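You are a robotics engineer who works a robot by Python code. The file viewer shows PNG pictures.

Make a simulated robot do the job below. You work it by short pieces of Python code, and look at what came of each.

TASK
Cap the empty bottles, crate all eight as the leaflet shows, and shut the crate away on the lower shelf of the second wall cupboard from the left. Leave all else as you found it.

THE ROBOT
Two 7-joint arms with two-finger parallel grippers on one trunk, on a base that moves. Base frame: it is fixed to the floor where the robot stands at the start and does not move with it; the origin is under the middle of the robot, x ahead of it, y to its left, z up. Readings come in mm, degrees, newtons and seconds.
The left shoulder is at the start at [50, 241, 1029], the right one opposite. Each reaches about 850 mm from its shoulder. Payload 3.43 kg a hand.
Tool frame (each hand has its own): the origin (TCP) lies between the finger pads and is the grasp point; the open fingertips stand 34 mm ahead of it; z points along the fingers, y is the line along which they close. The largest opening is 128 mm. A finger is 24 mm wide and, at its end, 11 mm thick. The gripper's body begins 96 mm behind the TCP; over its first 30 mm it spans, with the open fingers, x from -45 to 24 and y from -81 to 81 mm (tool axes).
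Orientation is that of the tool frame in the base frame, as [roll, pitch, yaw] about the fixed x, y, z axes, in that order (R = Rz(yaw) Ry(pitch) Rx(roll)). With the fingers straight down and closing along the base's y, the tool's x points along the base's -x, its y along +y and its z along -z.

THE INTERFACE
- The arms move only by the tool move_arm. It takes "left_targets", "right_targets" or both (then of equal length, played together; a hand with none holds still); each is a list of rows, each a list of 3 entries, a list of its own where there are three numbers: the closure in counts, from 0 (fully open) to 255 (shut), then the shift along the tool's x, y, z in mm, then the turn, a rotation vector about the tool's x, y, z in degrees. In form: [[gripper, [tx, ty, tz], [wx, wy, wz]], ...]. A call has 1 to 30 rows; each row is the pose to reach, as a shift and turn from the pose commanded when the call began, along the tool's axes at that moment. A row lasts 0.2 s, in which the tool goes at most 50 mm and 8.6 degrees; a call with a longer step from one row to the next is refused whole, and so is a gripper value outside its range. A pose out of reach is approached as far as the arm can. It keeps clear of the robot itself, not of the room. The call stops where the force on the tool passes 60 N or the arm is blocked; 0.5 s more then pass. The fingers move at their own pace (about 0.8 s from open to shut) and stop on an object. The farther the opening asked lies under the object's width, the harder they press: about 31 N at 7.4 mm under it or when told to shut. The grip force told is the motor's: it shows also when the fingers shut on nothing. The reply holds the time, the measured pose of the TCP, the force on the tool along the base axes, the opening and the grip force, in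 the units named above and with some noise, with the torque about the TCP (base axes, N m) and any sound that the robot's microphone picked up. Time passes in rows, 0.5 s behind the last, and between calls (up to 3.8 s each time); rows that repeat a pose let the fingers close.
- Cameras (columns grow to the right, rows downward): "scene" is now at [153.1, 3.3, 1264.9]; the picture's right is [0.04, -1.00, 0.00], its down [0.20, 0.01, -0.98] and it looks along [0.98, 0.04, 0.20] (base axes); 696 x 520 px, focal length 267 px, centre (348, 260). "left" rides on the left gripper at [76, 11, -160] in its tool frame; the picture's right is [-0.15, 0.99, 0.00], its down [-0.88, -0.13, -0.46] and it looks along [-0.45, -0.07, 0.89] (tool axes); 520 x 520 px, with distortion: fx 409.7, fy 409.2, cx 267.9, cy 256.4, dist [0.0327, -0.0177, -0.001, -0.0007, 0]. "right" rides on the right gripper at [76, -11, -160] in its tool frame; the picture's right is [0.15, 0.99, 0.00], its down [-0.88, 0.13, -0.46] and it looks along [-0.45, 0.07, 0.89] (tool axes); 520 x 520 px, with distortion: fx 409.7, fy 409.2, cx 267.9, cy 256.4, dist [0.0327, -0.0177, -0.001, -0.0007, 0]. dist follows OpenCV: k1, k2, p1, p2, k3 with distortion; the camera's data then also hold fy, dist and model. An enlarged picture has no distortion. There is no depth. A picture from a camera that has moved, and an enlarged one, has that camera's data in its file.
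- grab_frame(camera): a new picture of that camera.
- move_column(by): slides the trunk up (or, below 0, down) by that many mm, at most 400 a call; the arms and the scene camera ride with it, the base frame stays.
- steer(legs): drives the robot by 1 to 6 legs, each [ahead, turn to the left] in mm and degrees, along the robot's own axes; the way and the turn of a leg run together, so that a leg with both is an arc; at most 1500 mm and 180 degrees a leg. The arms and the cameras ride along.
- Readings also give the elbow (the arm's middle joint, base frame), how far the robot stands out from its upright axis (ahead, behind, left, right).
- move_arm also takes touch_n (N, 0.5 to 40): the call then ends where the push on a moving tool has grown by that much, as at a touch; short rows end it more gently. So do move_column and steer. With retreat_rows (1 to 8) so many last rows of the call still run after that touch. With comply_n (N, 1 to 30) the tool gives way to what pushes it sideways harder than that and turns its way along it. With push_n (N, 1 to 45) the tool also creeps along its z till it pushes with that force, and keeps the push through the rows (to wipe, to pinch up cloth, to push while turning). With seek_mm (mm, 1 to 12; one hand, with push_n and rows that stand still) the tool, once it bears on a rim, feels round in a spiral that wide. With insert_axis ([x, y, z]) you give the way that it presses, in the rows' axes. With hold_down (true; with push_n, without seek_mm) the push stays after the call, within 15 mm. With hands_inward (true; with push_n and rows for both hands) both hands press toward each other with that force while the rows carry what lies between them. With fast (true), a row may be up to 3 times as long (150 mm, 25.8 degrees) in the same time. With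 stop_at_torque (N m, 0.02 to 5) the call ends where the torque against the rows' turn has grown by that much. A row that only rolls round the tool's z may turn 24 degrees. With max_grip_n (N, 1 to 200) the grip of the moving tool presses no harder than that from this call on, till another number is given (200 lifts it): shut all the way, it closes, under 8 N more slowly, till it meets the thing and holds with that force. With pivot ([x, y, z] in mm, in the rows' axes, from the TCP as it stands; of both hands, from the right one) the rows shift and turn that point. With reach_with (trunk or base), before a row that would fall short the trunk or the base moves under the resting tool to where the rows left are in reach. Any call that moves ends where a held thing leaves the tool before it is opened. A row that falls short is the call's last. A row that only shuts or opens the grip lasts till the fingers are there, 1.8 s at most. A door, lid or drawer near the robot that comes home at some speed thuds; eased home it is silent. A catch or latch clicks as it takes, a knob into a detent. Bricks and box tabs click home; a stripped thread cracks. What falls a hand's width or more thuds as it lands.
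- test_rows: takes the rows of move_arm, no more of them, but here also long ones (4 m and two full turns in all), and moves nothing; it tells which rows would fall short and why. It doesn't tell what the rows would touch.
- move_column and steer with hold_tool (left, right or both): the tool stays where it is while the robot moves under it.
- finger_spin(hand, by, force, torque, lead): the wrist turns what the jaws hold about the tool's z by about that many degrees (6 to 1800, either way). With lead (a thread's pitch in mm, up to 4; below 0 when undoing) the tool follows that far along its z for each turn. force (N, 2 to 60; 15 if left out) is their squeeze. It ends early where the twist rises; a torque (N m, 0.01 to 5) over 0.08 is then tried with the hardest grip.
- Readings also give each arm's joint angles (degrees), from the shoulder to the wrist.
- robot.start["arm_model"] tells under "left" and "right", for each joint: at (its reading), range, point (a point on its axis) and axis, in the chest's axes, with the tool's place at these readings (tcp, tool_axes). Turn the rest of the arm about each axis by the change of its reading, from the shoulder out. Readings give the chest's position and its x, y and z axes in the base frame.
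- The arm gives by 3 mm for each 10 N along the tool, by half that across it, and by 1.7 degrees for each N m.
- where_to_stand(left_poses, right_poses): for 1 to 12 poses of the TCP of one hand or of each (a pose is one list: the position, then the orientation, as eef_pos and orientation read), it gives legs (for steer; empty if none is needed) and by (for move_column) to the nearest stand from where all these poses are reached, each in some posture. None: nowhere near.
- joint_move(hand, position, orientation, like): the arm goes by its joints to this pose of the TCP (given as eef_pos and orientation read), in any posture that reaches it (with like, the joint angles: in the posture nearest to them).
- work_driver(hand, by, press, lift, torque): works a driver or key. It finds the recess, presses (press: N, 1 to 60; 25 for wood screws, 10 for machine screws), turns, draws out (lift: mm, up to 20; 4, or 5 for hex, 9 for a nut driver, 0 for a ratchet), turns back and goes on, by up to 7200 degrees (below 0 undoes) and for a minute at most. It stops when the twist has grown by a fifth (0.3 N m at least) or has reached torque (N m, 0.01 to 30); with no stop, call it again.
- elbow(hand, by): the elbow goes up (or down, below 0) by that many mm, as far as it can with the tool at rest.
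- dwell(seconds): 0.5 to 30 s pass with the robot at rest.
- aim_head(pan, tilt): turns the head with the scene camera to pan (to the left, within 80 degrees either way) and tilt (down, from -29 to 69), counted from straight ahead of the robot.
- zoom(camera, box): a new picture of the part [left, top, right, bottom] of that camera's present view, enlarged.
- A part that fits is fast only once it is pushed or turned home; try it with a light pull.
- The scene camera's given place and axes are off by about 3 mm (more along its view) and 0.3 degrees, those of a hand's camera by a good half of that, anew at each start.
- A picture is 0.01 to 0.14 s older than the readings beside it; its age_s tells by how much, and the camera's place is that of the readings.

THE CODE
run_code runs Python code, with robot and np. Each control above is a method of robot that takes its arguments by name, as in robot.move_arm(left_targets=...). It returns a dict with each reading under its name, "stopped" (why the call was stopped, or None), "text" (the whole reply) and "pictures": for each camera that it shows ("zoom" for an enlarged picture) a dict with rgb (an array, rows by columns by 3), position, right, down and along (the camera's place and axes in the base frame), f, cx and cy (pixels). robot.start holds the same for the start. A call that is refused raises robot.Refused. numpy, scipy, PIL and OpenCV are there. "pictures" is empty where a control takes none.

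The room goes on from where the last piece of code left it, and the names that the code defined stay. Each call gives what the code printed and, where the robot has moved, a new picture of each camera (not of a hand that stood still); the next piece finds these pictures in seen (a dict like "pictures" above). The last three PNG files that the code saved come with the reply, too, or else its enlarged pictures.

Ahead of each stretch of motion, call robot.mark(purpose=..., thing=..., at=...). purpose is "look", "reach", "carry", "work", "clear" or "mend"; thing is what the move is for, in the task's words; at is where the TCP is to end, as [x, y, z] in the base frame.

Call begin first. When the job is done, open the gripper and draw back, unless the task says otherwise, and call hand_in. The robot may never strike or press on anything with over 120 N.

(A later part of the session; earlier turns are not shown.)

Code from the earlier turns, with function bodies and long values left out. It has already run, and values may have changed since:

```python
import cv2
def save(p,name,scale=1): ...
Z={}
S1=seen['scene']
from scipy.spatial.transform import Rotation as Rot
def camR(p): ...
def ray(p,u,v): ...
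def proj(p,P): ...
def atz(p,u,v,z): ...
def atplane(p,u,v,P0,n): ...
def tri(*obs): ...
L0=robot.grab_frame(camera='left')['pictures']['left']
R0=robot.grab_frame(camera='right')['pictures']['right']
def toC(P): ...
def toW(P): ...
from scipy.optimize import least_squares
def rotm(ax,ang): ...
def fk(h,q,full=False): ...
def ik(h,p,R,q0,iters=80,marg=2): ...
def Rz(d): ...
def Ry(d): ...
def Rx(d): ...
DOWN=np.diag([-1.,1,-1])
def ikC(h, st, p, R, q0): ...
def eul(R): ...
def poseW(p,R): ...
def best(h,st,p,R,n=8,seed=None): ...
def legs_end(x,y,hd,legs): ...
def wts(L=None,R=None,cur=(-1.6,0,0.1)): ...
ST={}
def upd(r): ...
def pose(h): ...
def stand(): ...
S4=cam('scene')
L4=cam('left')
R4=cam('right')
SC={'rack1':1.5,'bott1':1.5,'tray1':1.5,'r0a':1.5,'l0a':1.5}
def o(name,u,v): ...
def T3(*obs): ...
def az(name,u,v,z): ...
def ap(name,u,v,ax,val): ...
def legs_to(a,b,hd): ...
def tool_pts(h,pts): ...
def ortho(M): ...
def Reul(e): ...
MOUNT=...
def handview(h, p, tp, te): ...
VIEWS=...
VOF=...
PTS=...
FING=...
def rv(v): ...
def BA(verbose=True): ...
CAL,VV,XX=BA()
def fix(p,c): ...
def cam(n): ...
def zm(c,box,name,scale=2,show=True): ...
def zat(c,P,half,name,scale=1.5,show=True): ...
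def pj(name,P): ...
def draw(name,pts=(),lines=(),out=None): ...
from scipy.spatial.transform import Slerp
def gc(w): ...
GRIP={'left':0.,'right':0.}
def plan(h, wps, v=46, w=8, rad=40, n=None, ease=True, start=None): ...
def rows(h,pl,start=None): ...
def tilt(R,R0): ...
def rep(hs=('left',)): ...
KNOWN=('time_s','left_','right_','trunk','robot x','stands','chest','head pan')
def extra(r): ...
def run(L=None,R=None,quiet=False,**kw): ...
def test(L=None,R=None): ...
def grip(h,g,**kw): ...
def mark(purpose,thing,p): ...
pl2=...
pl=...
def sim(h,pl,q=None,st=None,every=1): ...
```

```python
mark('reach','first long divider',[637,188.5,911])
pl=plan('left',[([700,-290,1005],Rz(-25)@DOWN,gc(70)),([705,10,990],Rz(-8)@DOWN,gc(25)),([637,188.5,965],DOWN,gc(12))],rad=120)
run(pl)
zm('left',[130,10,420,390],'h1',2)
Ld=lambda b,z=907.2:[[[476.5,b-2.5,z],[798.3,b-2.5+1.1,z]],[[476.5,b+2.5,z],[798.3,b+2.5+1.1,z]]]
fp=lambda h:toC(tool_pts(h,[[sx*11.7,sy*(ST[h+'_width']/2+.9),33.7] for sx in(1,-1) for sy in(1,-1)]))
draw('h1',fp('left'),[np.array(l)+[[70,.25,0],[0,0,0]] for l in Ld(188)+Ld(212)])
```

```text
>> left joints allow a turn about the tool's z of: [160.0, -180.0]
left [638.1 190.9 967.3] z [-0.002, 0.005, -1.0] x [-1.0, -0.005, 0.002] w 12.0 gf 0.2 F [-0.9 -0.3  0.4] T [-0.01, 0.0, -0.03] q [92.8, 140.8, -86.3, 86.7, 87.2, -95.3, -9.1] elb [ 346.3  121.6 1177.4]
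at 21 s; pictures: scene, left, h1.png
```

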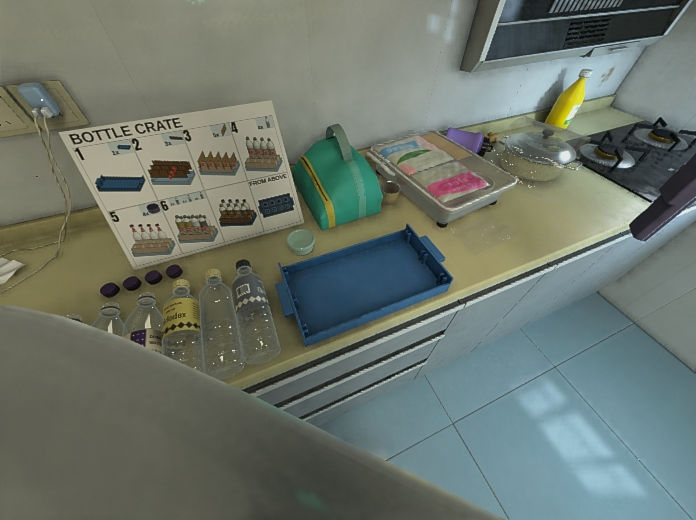

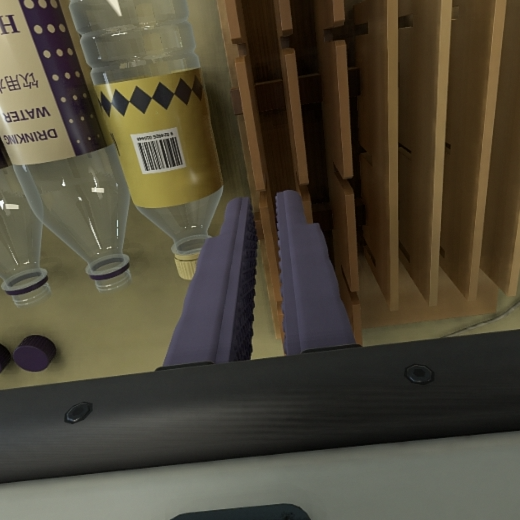

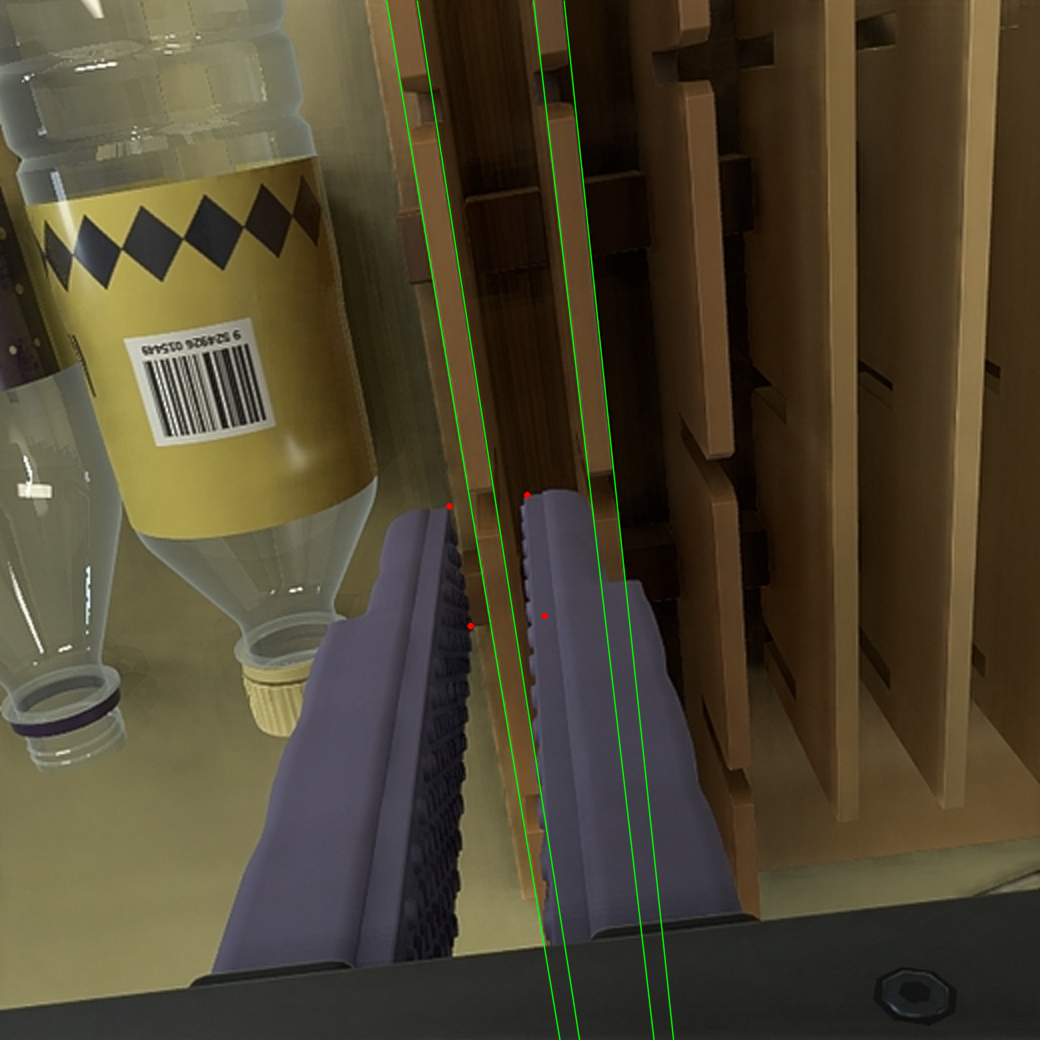

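```python
print([az('h1',*q,907.2) for q in[(412,77),(422,129),(480,489),(486,537),(527,793),(534,832),(551,53),(560,107),(600,470),(604,517),(720,454),(727,500)]])
pl=plan('left',[([637.3,188.2,911],Rz(.2)@DOWN)],v=25)
run(pl,touch_n=8)
grip('left',255)
```

```text
[array([559.1, 187.9, 907.2]), array([567.2, 188.2, 907.2]), array([632.4, 188.4, 907.2]), array([642.5, 188.1, 907.2]), array([704.8, 188.1, 907.2]), array([715.6, 188.3, 907.2]), array([559. , 211.7, 907.2]), array([567.2, 212.2, 907.2]), array([632. , 212.4, 907.2]), array([641.8, 212.2, 907.2]), array([632.2, 236. , 907.2]), array([641.8, 236.9, 907.2])]
  >> left joints allow a turn about the tool's z of: [160.0, -180.0]
left [637.9 187.  909.7] z [-0.004, -0.003, -1.0] x [-1.0, 0.005, 0.003] w 12.0 gf 0.0 F [-0.   0.5  0.2] T [-0.03, -0.01, -0.05] q [97.1, 141.1, -95.8, 86.6, 84.7, -88.5, -9.3] elb [ 347.9  119.4 1160. ]
  >> left joints allow a turn about the tool's z of: [160.0, -180.0]
left [638.8 189.1 909.6] z [0.002, -0.002, -1.0] x [-1.0, 0.003, -0.002] w 4.5 gf 30.6 F [-1.2  2.9  0.4] T [0.16, -0.05, 0.07] q [97.1, 141.4, -95.7, 86.8, 84.7, -88.3, -9.4] elb [ 344.3  119.4 1159.3]
at 24 s; pictures: scene, left
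```

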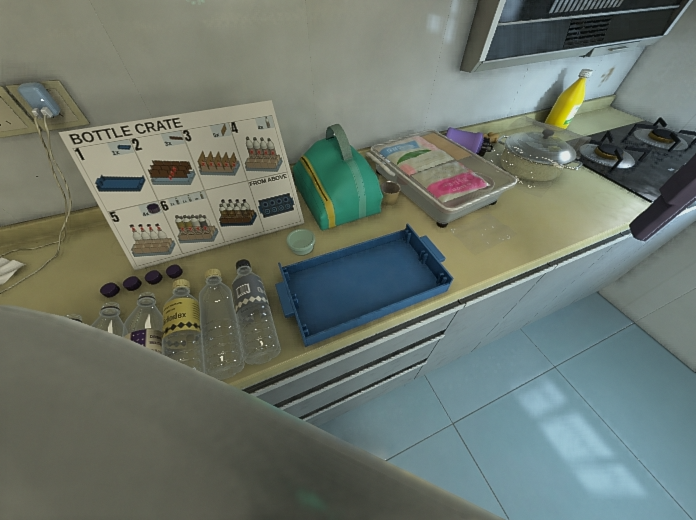

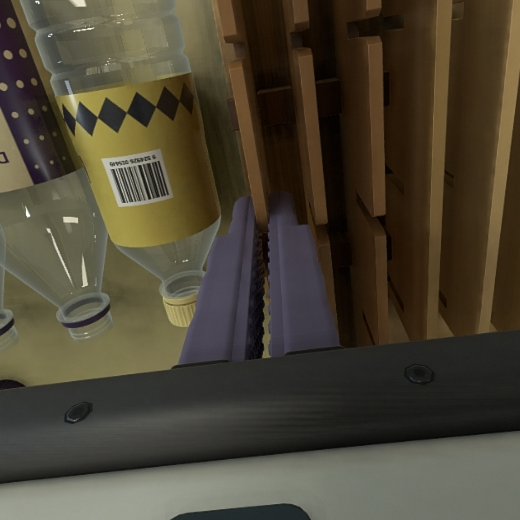

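```python
RT=Rz(-90.15)@DOWN
p,R=pose('left')
mark('carry','first long divider',[656,-570,911])
pl=plan('left',[(p+[0,0,105],R),([690,10,1010],Rz(-45)@DOWN),([700,-290,1000],Rz(-80)@DOWN),([656,-570,985],RT),([656,-570,964],RT)],rad=[25,120,120,20])
print(len(pl));test(pl)
run(pl)
zat('scene',[656,-410,875],30,'eL',1.5)
zat('scene',[656,-730,875],30,'eR',1.5)
```

```text
22
every row is in reach
  >> left joints allow a turn about the tool's z of: [170.0, -170.0]
left [ 656.7 -575.6  964.3] z [0.002, -0.003, -1.0] x [-0.002, 1.0, -0.003] w 4.4 gf 30.4 F [-0.1  0.  -0.4] T [0.0, 0.0, -0.02] q [86.3, 32.7, -82.3, 81.9, 86.0, -95.0, 3.8] elb [ 657.  -275.1 1171.2]
at 30 s; pictures: scene, left, eL.png, eR.png
```

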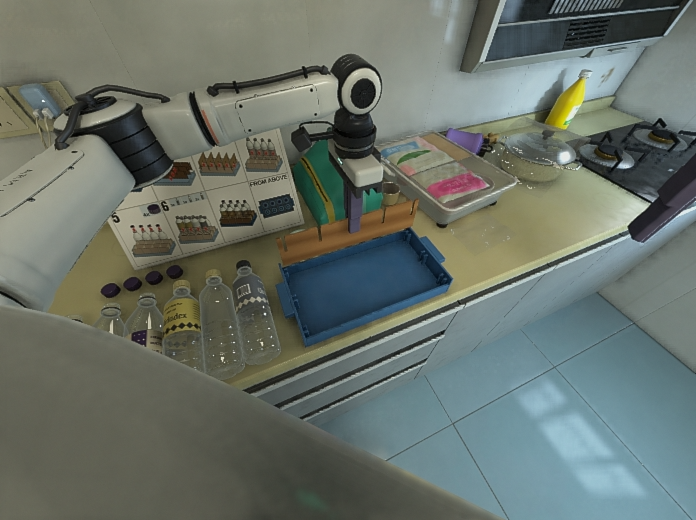

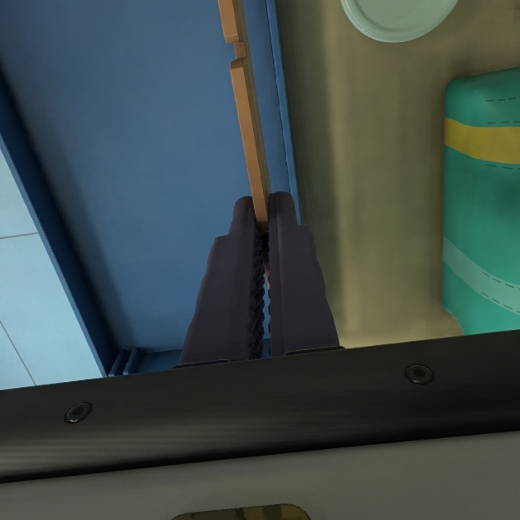

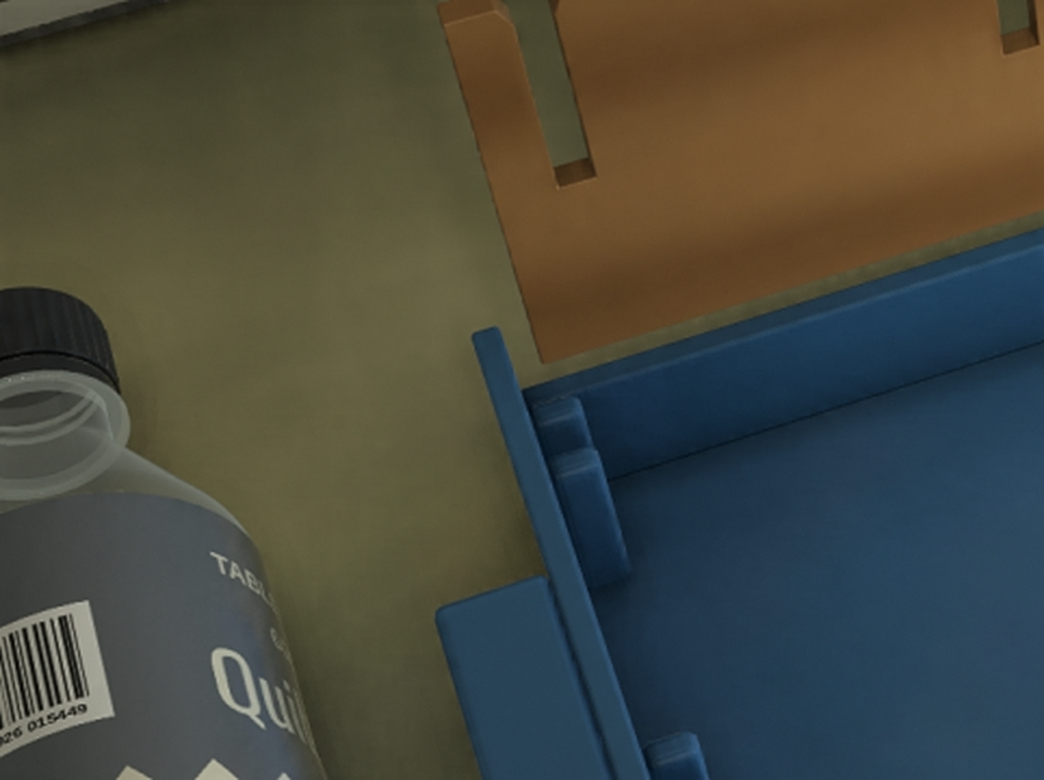

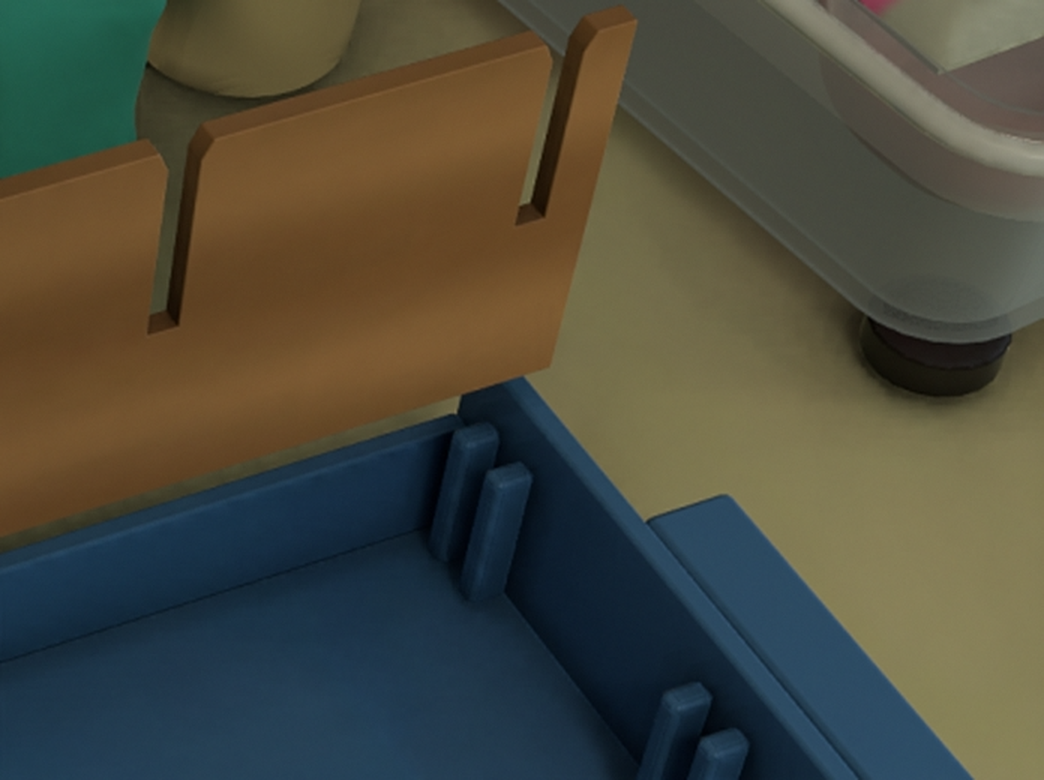

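```python
for a in (654.2,):
    print('div L bottom',ap('eL',543,363,0,a),'top',ap('eL',444,27,0,a),'slot',ap('eL',559,189,0,a),ap('eL',597,177,0,a))
    print('div R bottom',ap('eR',550,366,0,a),'top',ap('eR',638,20,0,a),'slot',ap('eR',515,226,0,a),ap('eR',544,218,0,a),ap('eR',147,336,0,a),ap('eR',179,326,0,a))
print('L wall',az('eL',498,327,870),az('eL',472,333,870),az('eL',640,760,870))
print('R wall inner',az('eR',560,450,870),az('eR',830,779,870),'outer',az('eR',523,376,870),az('eR',866,779,870))
print('posts',az('eL',560,407,860.3),az('eL',577,459,860.3),az('eR',478,433,860.3),az('eR',511,472,860.3))
print(toC(Z['eL']['position']))
zm('left',[170,0,370,200],'h2',2)
draw('eL',[],[[[490,-409.2,870],[674.6,-409.2,870]]],'o1');draw('eR',[],[[[490,-730.8,870],[674.6,-730.8,870]]],'o2')
```

```text
div L bottom [ 654.2 -414.4  882. ] top [ 654.2 -414.5  961. ] slot [ 654.2 -424.3  920.8] [ 654.2 -430.4  920.9]
div R bottom [ 654.2 -733.8  881.4] top [ 654.2 -734.1  960.8] slot [ 654.2 -718.1  920.7] [ 654.2 -724.1  920.5] [ 654.2 -644.6  920.6] [ 654.2 -650.8  920.7]
L wall [ 675.2 -409.6  870. ] [ 675.6 -405.2  870. ] [ 581.6 -409.1  870. ]
R wall inner [ 643.4 -731.7  870. ] [ 555.3 -731.3  870. ] outer [ 663.5 -736.   870. ] [ 552.9 -737.   870. ]
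posts [ 662.2 -415.3  860.3] [ 650.2 -415.2  860.3] [ 661.4 -726.6  860.3] [ 649.7 -726.9  860.3]
[ 272.8 -402.1 1326.9]
at 30 s; pictures: h2.png, o1.png, o2.png
```

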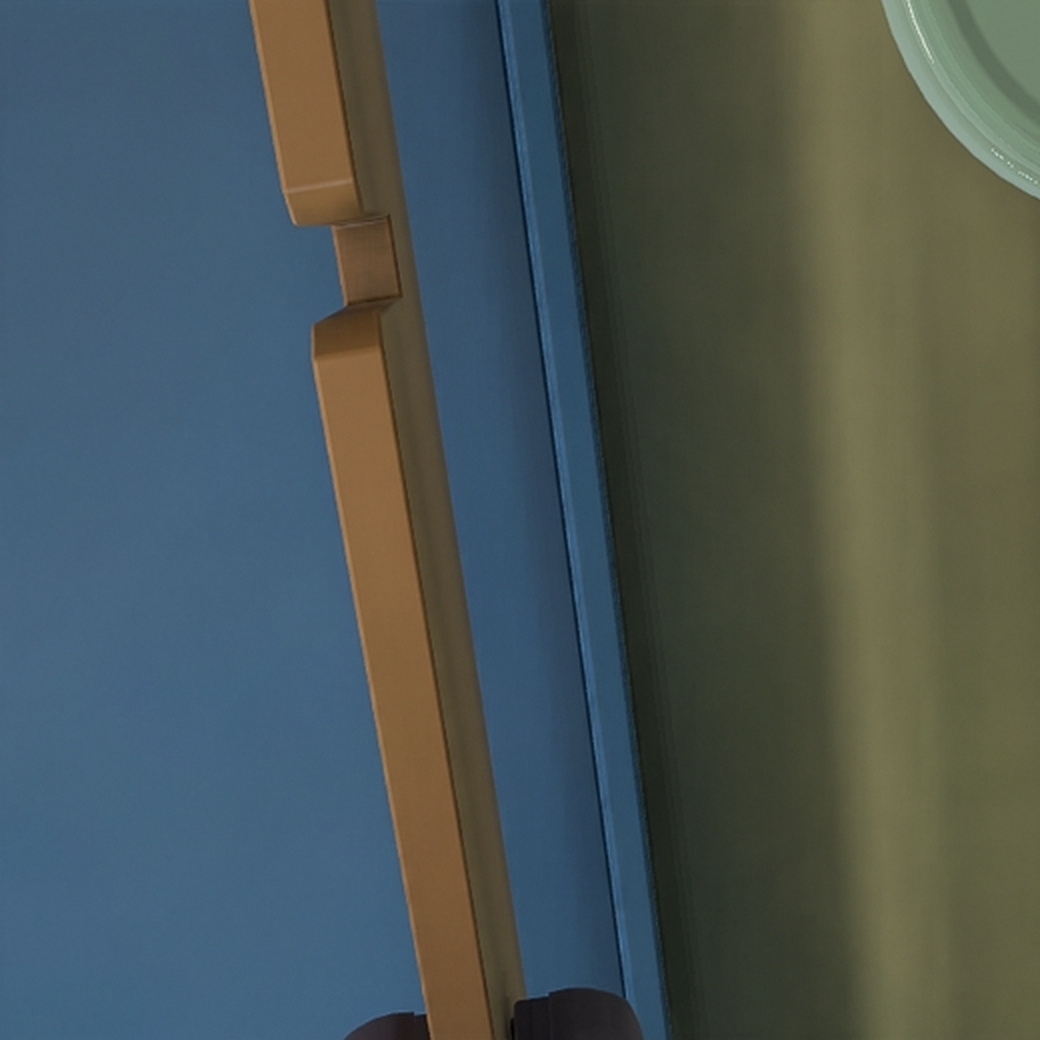

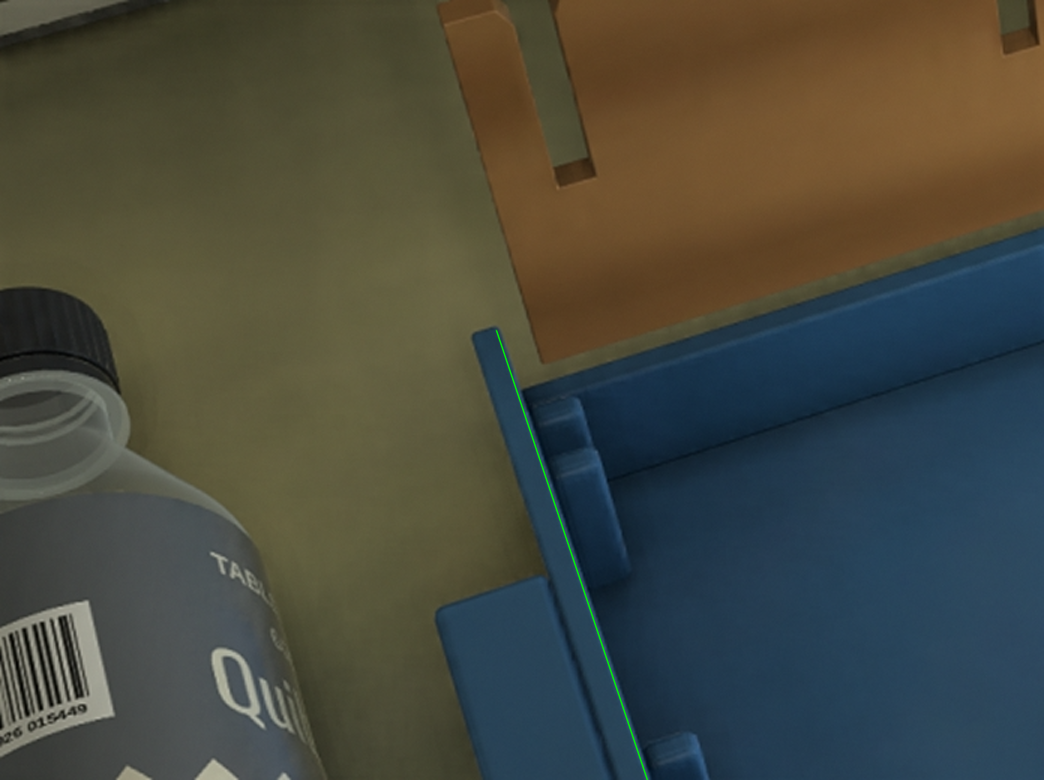

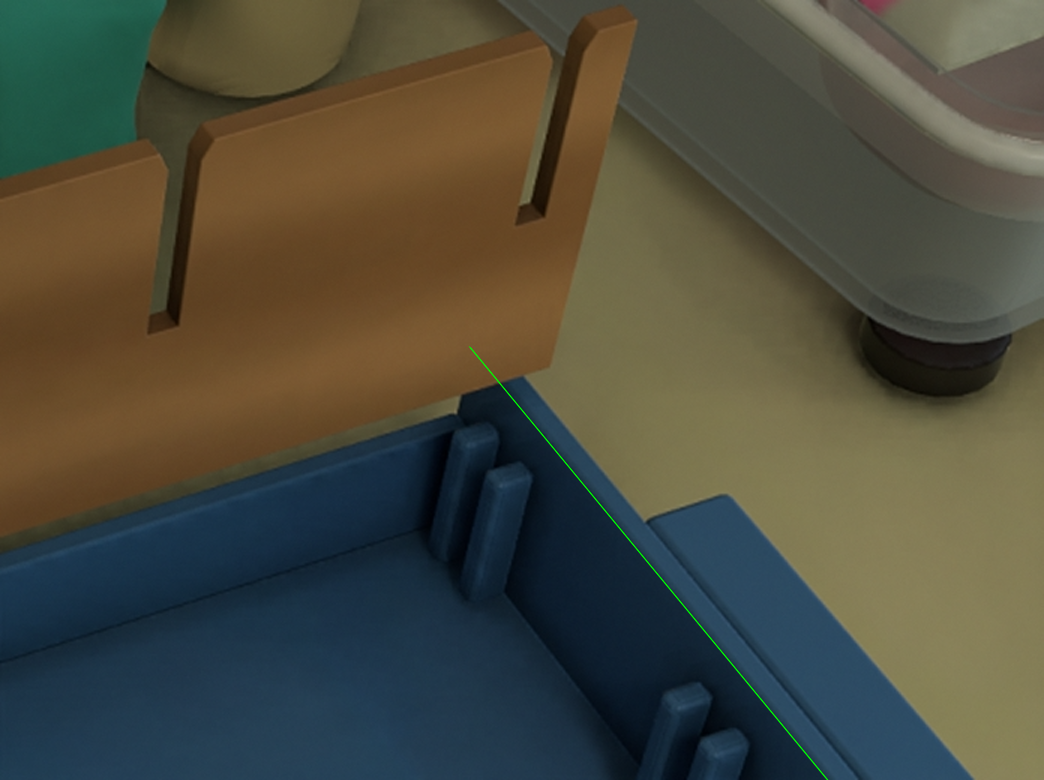

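```python
print('div top',[az('h2',*q,961.3) for q in[(251,0),(326,0),(428,1010),(487,1010)]])
print('div bottom back',[az('h2',*q,882) for q in[(378,0),(524,990)]])
print('wall top (z 856)',[az('h2',*q,855.5) for q in[(497,0),(546,0),(624,990),(660,990)]])
print('wall in scene',[az('eL',*q,855.5) for q in[(522,391),(1044,227),(1044,250)]],[az('eR',*q,855.5) for q in[(0,551),(0,570)]])
print([ap('tL',558,926,0,490.8),ap('tR',988,794,0,490.1)])
p,R=pose('left');print(p,toC(Z['h2']['tool'][0]))
```

```text
div top [array([ 654.6, -485.7,  961.3]), array([ 659.3, -486.4,  961.3]), array([ 654.7, -553.1,  961.3]), array([ 659.2, -553.8,  961.3])]
div bottom back [array([ 659.6, -479.9,  882. ]), array([ 659.2, -578.6,  882. ])]
wall top (z 856) [array([ 671.1, -479.4,  855.5]), array([ 676.2, -480.2,  855.5]), array([ 671. , -589.2,  855.5]), array([ 675.6, -589.9,  855.5])]
wall in scene [array([ 672.2, -410.3,  855.5]), array([ 672.5, -506. ,  855.5]), array([ 667.3, -504.2,  855.5])] [array([ 673. , -630.2,  855.5]), array([ 668.5, -628. ,  855.5])]
[array([ 490.8, -409.2,  851.2]), array([ 490.1, -730.4,  850.5])]
[ 656.7 -575.6  964.3] [ 657.1 -575.4  963.5]
at 30 s; pictures: none, as the robot has not moved
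```

```python
p,R=pose('left')
pl=[(p+[0,3.8,-3],R,255)]+[(p+[0,3.8,-z],R,255) for z in (7,12,17,22,27,33,39,45,49,52,55)]
r=run(pl,touch_n=6)
zat('scene',[656,-410,875],30,'eL',1.5)
zat('scene',[656,-730,875],30,'eR',1.5)
```

```text
>> left joints allow a turn about the tool's z of: [170.0, -170.0] | stopped in row 9 (left hand): the force on the tool changed by as much as was asked; the commanded pose now lies on the row's line, as far along as the tool got
STOPPED stopped in row 9 (left hand): the force on the tool changed by as much as was asked; the commanded pose now lies on the row's line, as far along as the tool got
left [ 655.6 -569.   929.6] z [0.002, 0.007, -1.0] x [-0.002, 1.0, 0.007] w 4.4 gf 30.9 F [-0.6  0.3  0. ] T [-0.18, 0.01, 0.02] q [82.8, 33.3, -83.2, 82.8, 83.6, -92.4, 4.0] elb [ 658.  -271.1 1158.8]
at 32 s; pictures: scene, left, eL.png, eR.png
```

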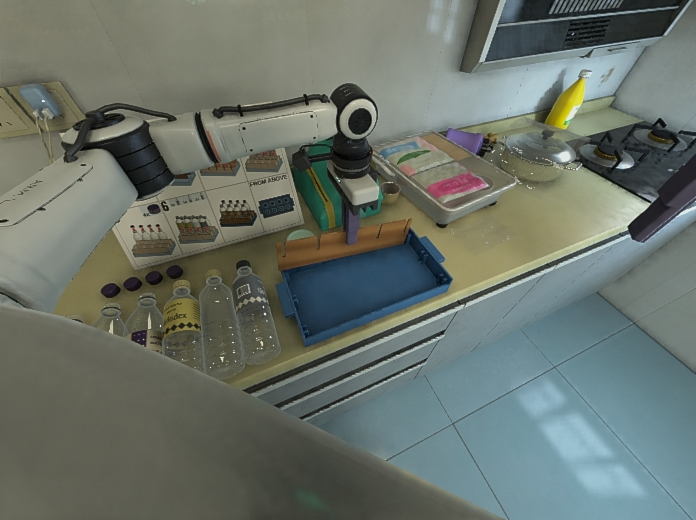

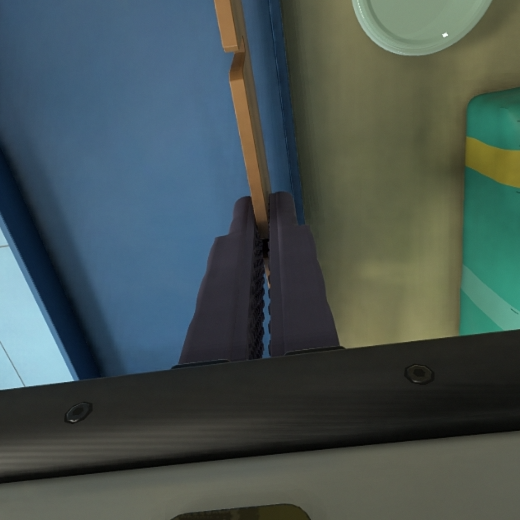

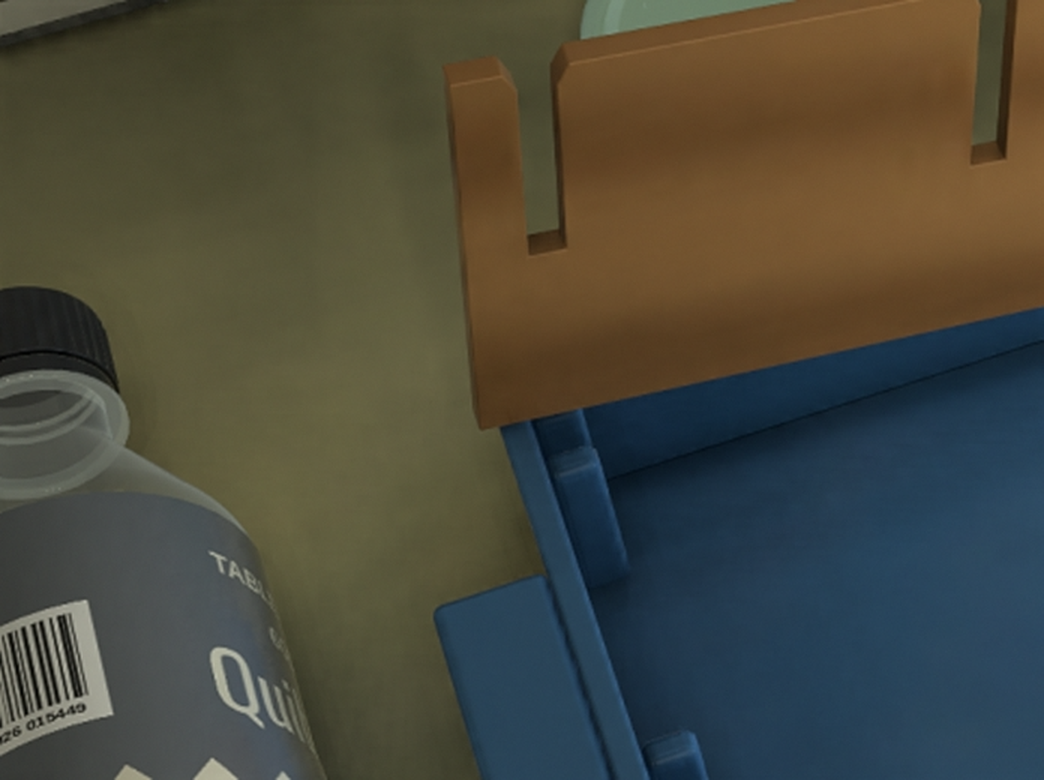

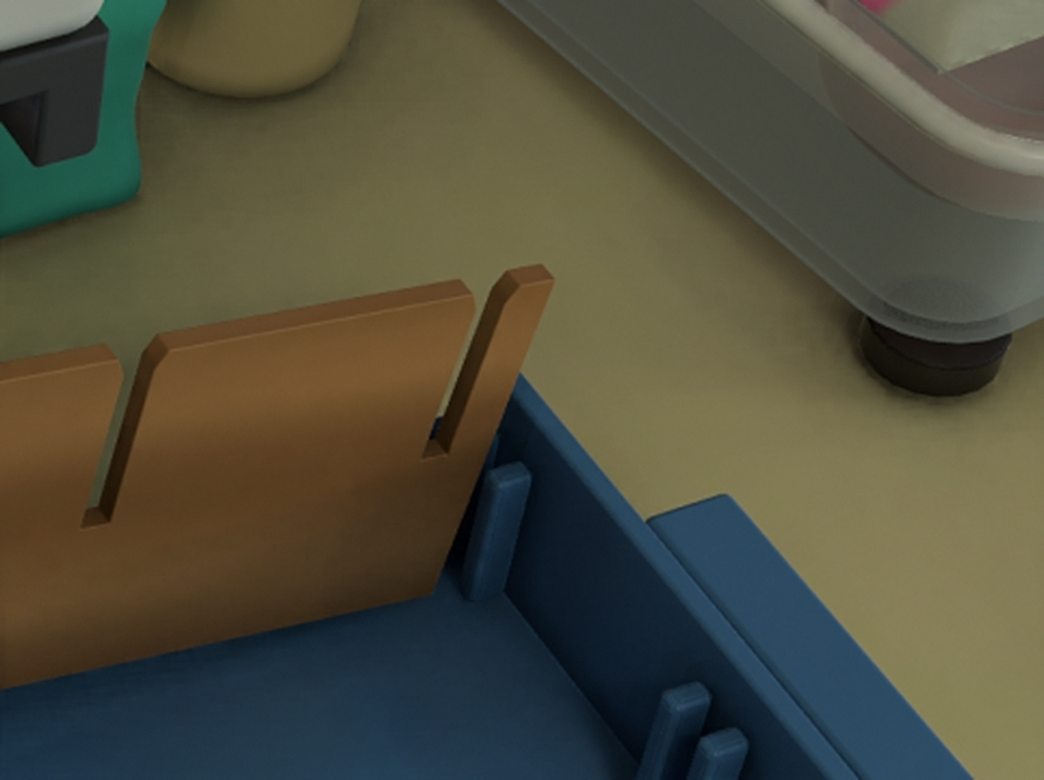

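```python
a=654.0
LB=ap('eL',482,429,0,a);LT=ap('eL',451,86,0,a);RB=ap('eR',434,595,0,a);RTp=ap('eR',554,279,0,a)
print(LB,LT,RB,RTp,np.linalg.norm(LB-RB),np.degrees(np.arctan2(LB[2]-RB[2],LB[1]-RB[1])))
print('L wall',az('eL',527,421,870),az('eL',640,760,870),'R outer',az('eR',521,374,870),az('eR',866,779,870))
zm('left',[170,0,370,200],'h2',2)
```

```text
[ 654.  -401.9  870.7] [ 654.  -413.   949.1] [ 654.  -718.8  825.4] [ 654.  -729.4  904.5] 320.1053443951721 8.140760272463025
L wall [ 653.3 -409.2  870. ] [ 581.6 -409.1  870. ] R outer [ 664.2 -735.8  870. ] [ 552.9 -737.   870. ]
at 32 s; pictures: h2.png
```

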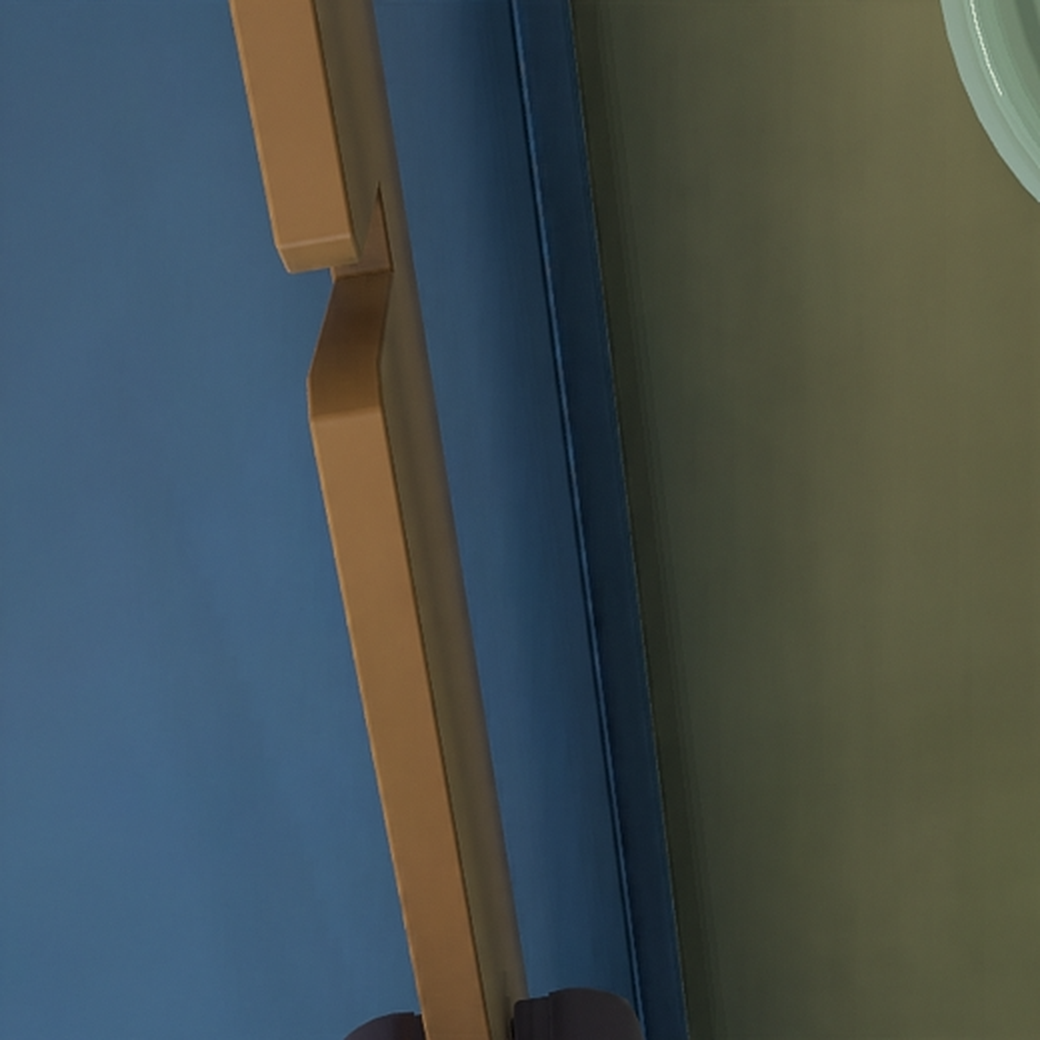

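```python
def about(p,R,c,dR,c2): return np.array(c2)+dR@(p-np.array(c)),dR@R
p,R=pose('left');c=np.array([656.5,RB[1],RB[2]])
mark('mend','first long divider',[656,-571,945])
w1=about(p,R,c,Rx(-5.7),[656.5,-720,862]);w2=about(p,R,c,Rx(-5.7),[656.5,-727.5,862])
pl=plan('left',[w1,w2],v=8,w=2,rad=4);print(len(pl))
r=run(pl)
zat('scene',[656,-410,875],30,'eL',1.5)
zat('scene',[656,-730,875],30,'eR',1.5)
```

```text
5
  >> left joints allow a turn about the tool's z of: [170.0, -170.0]
left [ 656.3 -568.   950.1] z [0.0, -0.099, -0.995] x [-0.002, 0.995, -0.099] w 4.4 gf 30.9 F [-0.2  0.1 -1.1] T [-0.02, -0.02, 0.02] q [83.0, 38.0, -80.4, 88.6, 83.8, -89.5, 5.0] elb [ 665.5 -247.1 1160.9]
at 34 s; pictures: scene, left, eL.png, eR.png
```

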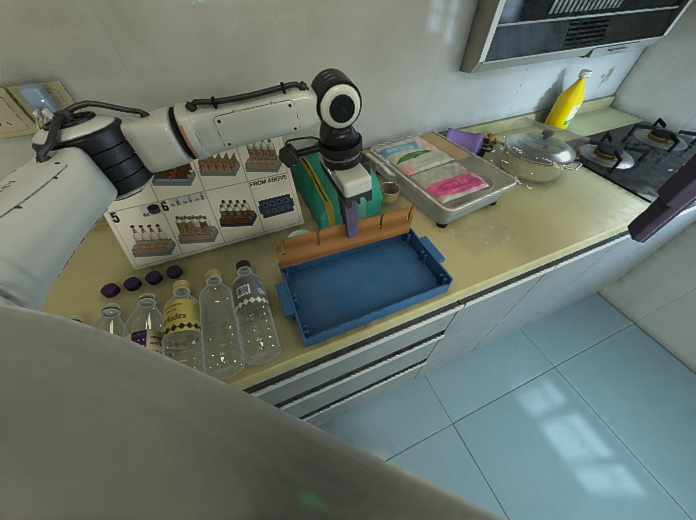

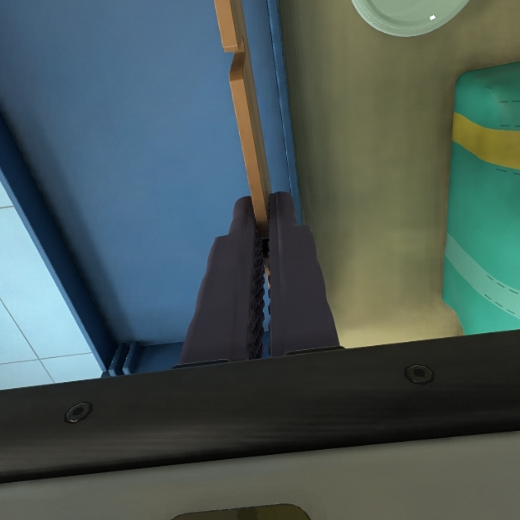

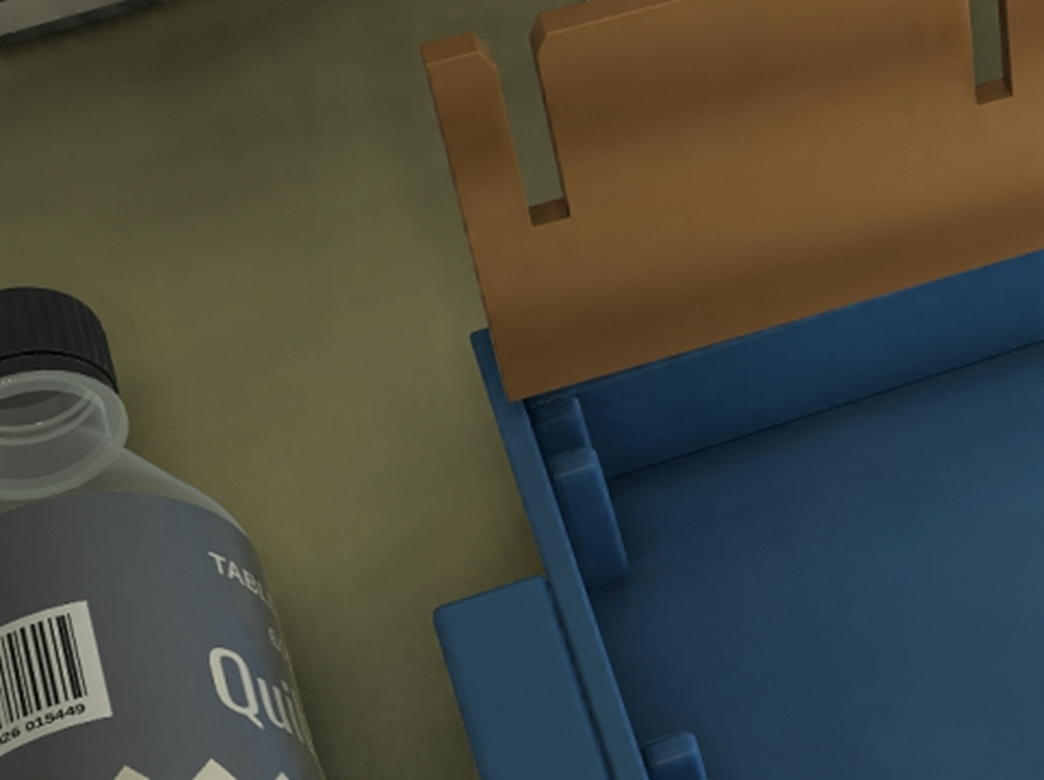

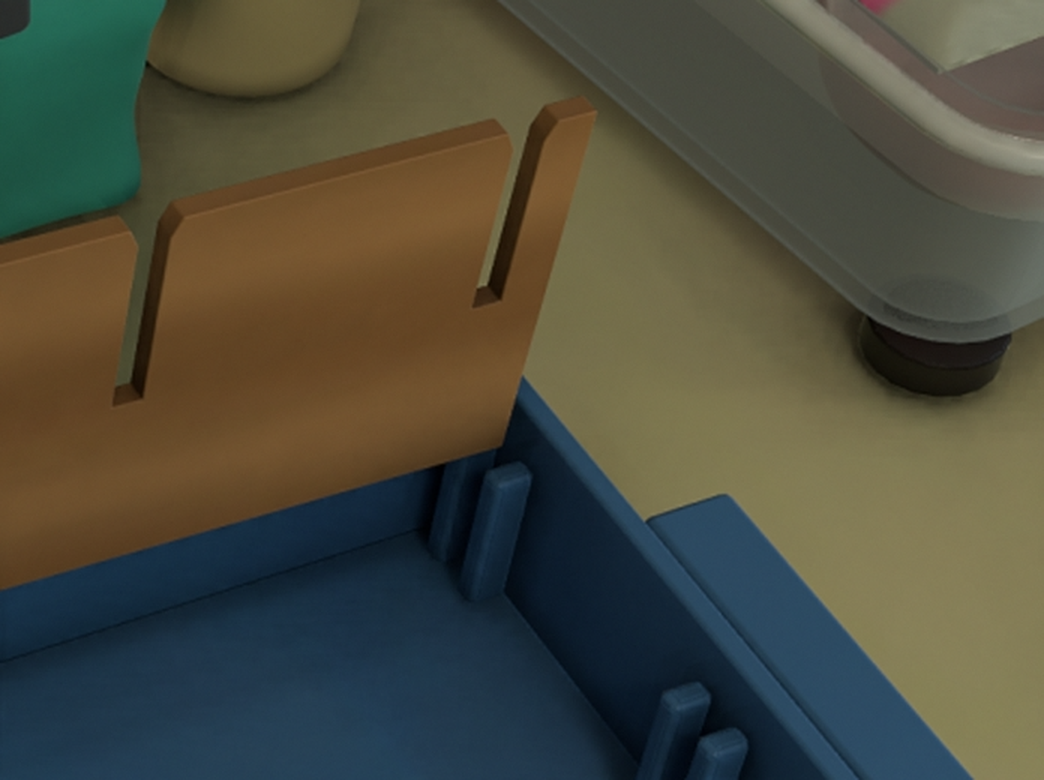

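```python
a=654.0
LB=ap('eL',510,401,0,a);LT=ap('eL',427,66,0,a);RB=ap('eR',503,446,0,a);RTp=ap('eR',597,111,0,a)
print(LB,LT,RB,RTp,np.linalg.norm(LB-RB),np.degrees(np.arctan2(LB[2]-RB[2],LB[1]-RB[1])))
print('L wall',az('eL',524,410,870),az('eL',640,760,870))
```

```text
[ 654.  -407.5  875.5] [ 654.  -410.5  954.5] [ 654.  -726.9  863.3] [ 654.  -729.7  942.8] 319.56864681181827 2.184160365841576
L wall [ 655.9 -409.3  870. ] [ 581.7 -409.1  870. ]
at 34 s; pictures: none, as the robot has not moved
```

```python
p,R=pose('left');c=np.array([656.5,RB[1],RB[2]])
mark('carry','first long divider',[656,-567,908])
pl=[(*about(p,R,c,Rx(-t),c+[0,db,-dz]),255) for t,db,dz in [(0,-2,0),(0,-3.6,0),(.7,-3.6,0),(1.4,-3.6,0),(2.18,-3.6,1),(2.18,-3.3,5),(2.18,-3.1,10),(2.18,-3.1,15),(2.18,-3.1,20),(2.18,-3.1,25),(2.18,-3.1,30),(2.18,-3.1,34),(2.18,-3.1,37),(2.18,-3.1,40),(2.18,-3.1,42)]]
r=run(pl,touch_n=6)
zat('scene',[656,-410,865],30,'eL',1.5)
zat('scene',[656,-730,865],30,'eR',1.5)
```

```text
>> left joints allow a turn about the tool's z of: [170.0, -170.0] | stopped in row 15 (left hand): the force on the tool changed by as much as was asked; the commanded pose now lies on the row's line, as far along as the tool got
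STOPPED stopped in row 15 (left hand): the force on the tool changed by as much as was asked; the commanded pose now lies on the row's line, as far along as the tool got
left [ 655.6 -568.5  907.2] z [0.003, -0.136, -0.991] x [-0.0, 0.991, -0.136] w 4.4 gf 30.9 F [ 0.5 -0.5  0.4] T [-0.01, 0.0, 0.01] q [77.8, 39.2, -81.1, 89.9, 79.7, -83.4, 4.9] elb [ 659.1 -234.7 1139.4]
at 37 s; pictures: scene, left, eL.png, eR.png
```

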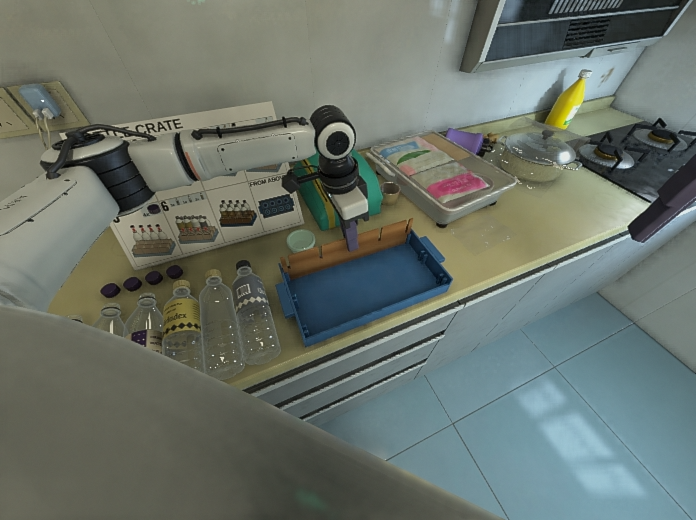

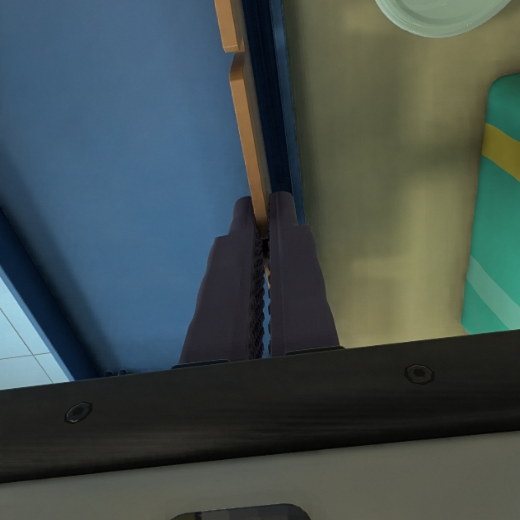

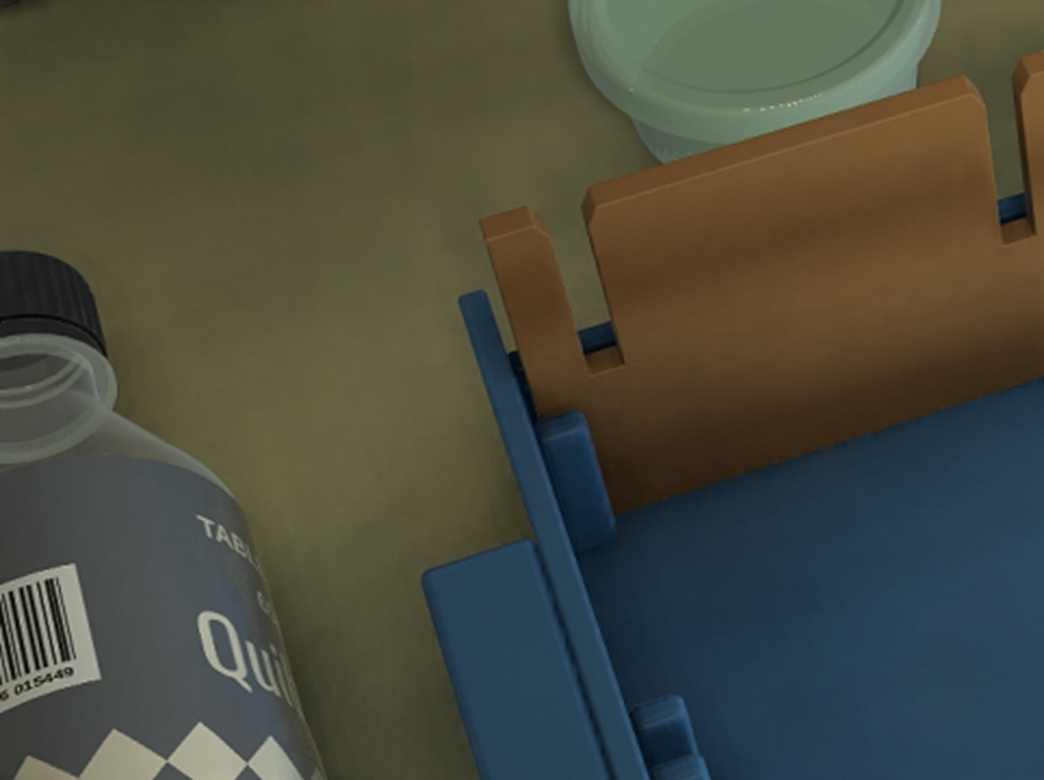

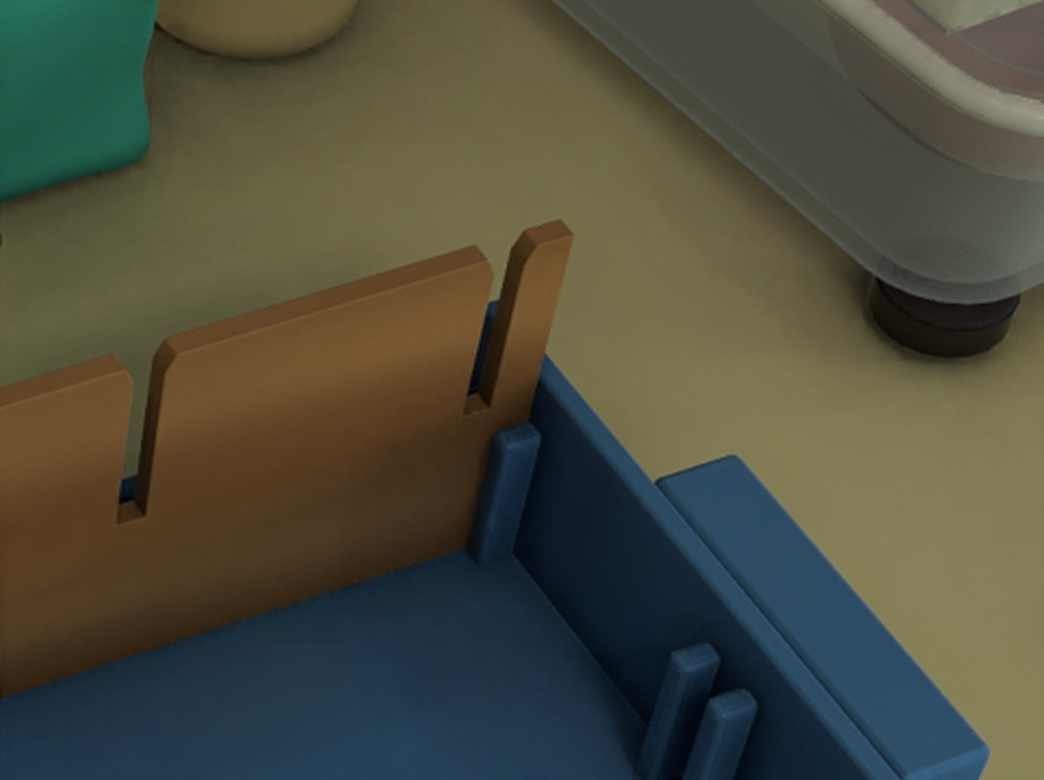

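```python
print(ap('eL',486,239,0,653.7),ap('eR',573,234,0,653.7))
def to_rack(tgt,yaw=0.2,w=12,lift=55):
    p,R=pose('left')
    pl=[(p,R,gc(14))]*2+plan('left',[(p+[0,0,lift],R,gc(14)),([700,-290,985],Rz(-40)@DOWN if R[1,0]>.5 else DOWN,gc(w)),([700,10,980],Rz(-10)@DOWN if R[1,0]>.5 else DOWN),(tgt,Rz(yaw)@DOWN)],rad=[20,120,120])
    pl=[(a,b,gc(14) if i<5 else gc(w)) for i,(a,b,c) in enumerate(pl)]
    return pl
mark('reach','second long divider',[637,212,911])
pl=to_rack([637,209,960]);print(len(pl));test(pl)
run(pl)
zm('left',[130,10,420,390],'h1',2)
draw('h1',fp('left'),[np.array(l)+[[70,.25,0],[0,0,0]] for l in Ld(212)+Ld(236)])
```

```text
[ 653.7 -411.5  906.3] [ 653.7 -731.1  905.6]
22
every row is in reach
  >> left joints allow a turn about the tool's z of: [160.0, -210.0]
left [638.1 208.4 958. ] z [-0.005, -0.002, -1.0] x [-1.0, 0.002, 0.005] w 12.1 gf 0.1 F [ 0.3  0.4 -0.1] T [0.03, 0.01, 0.04] q [83.9, 139.8, -90.7, 81.8, 95.3, -86.5, -13.3] elb [ 349.8  121.7 1214.1]
at 42 s; pictures: scene, left, h1.png
```

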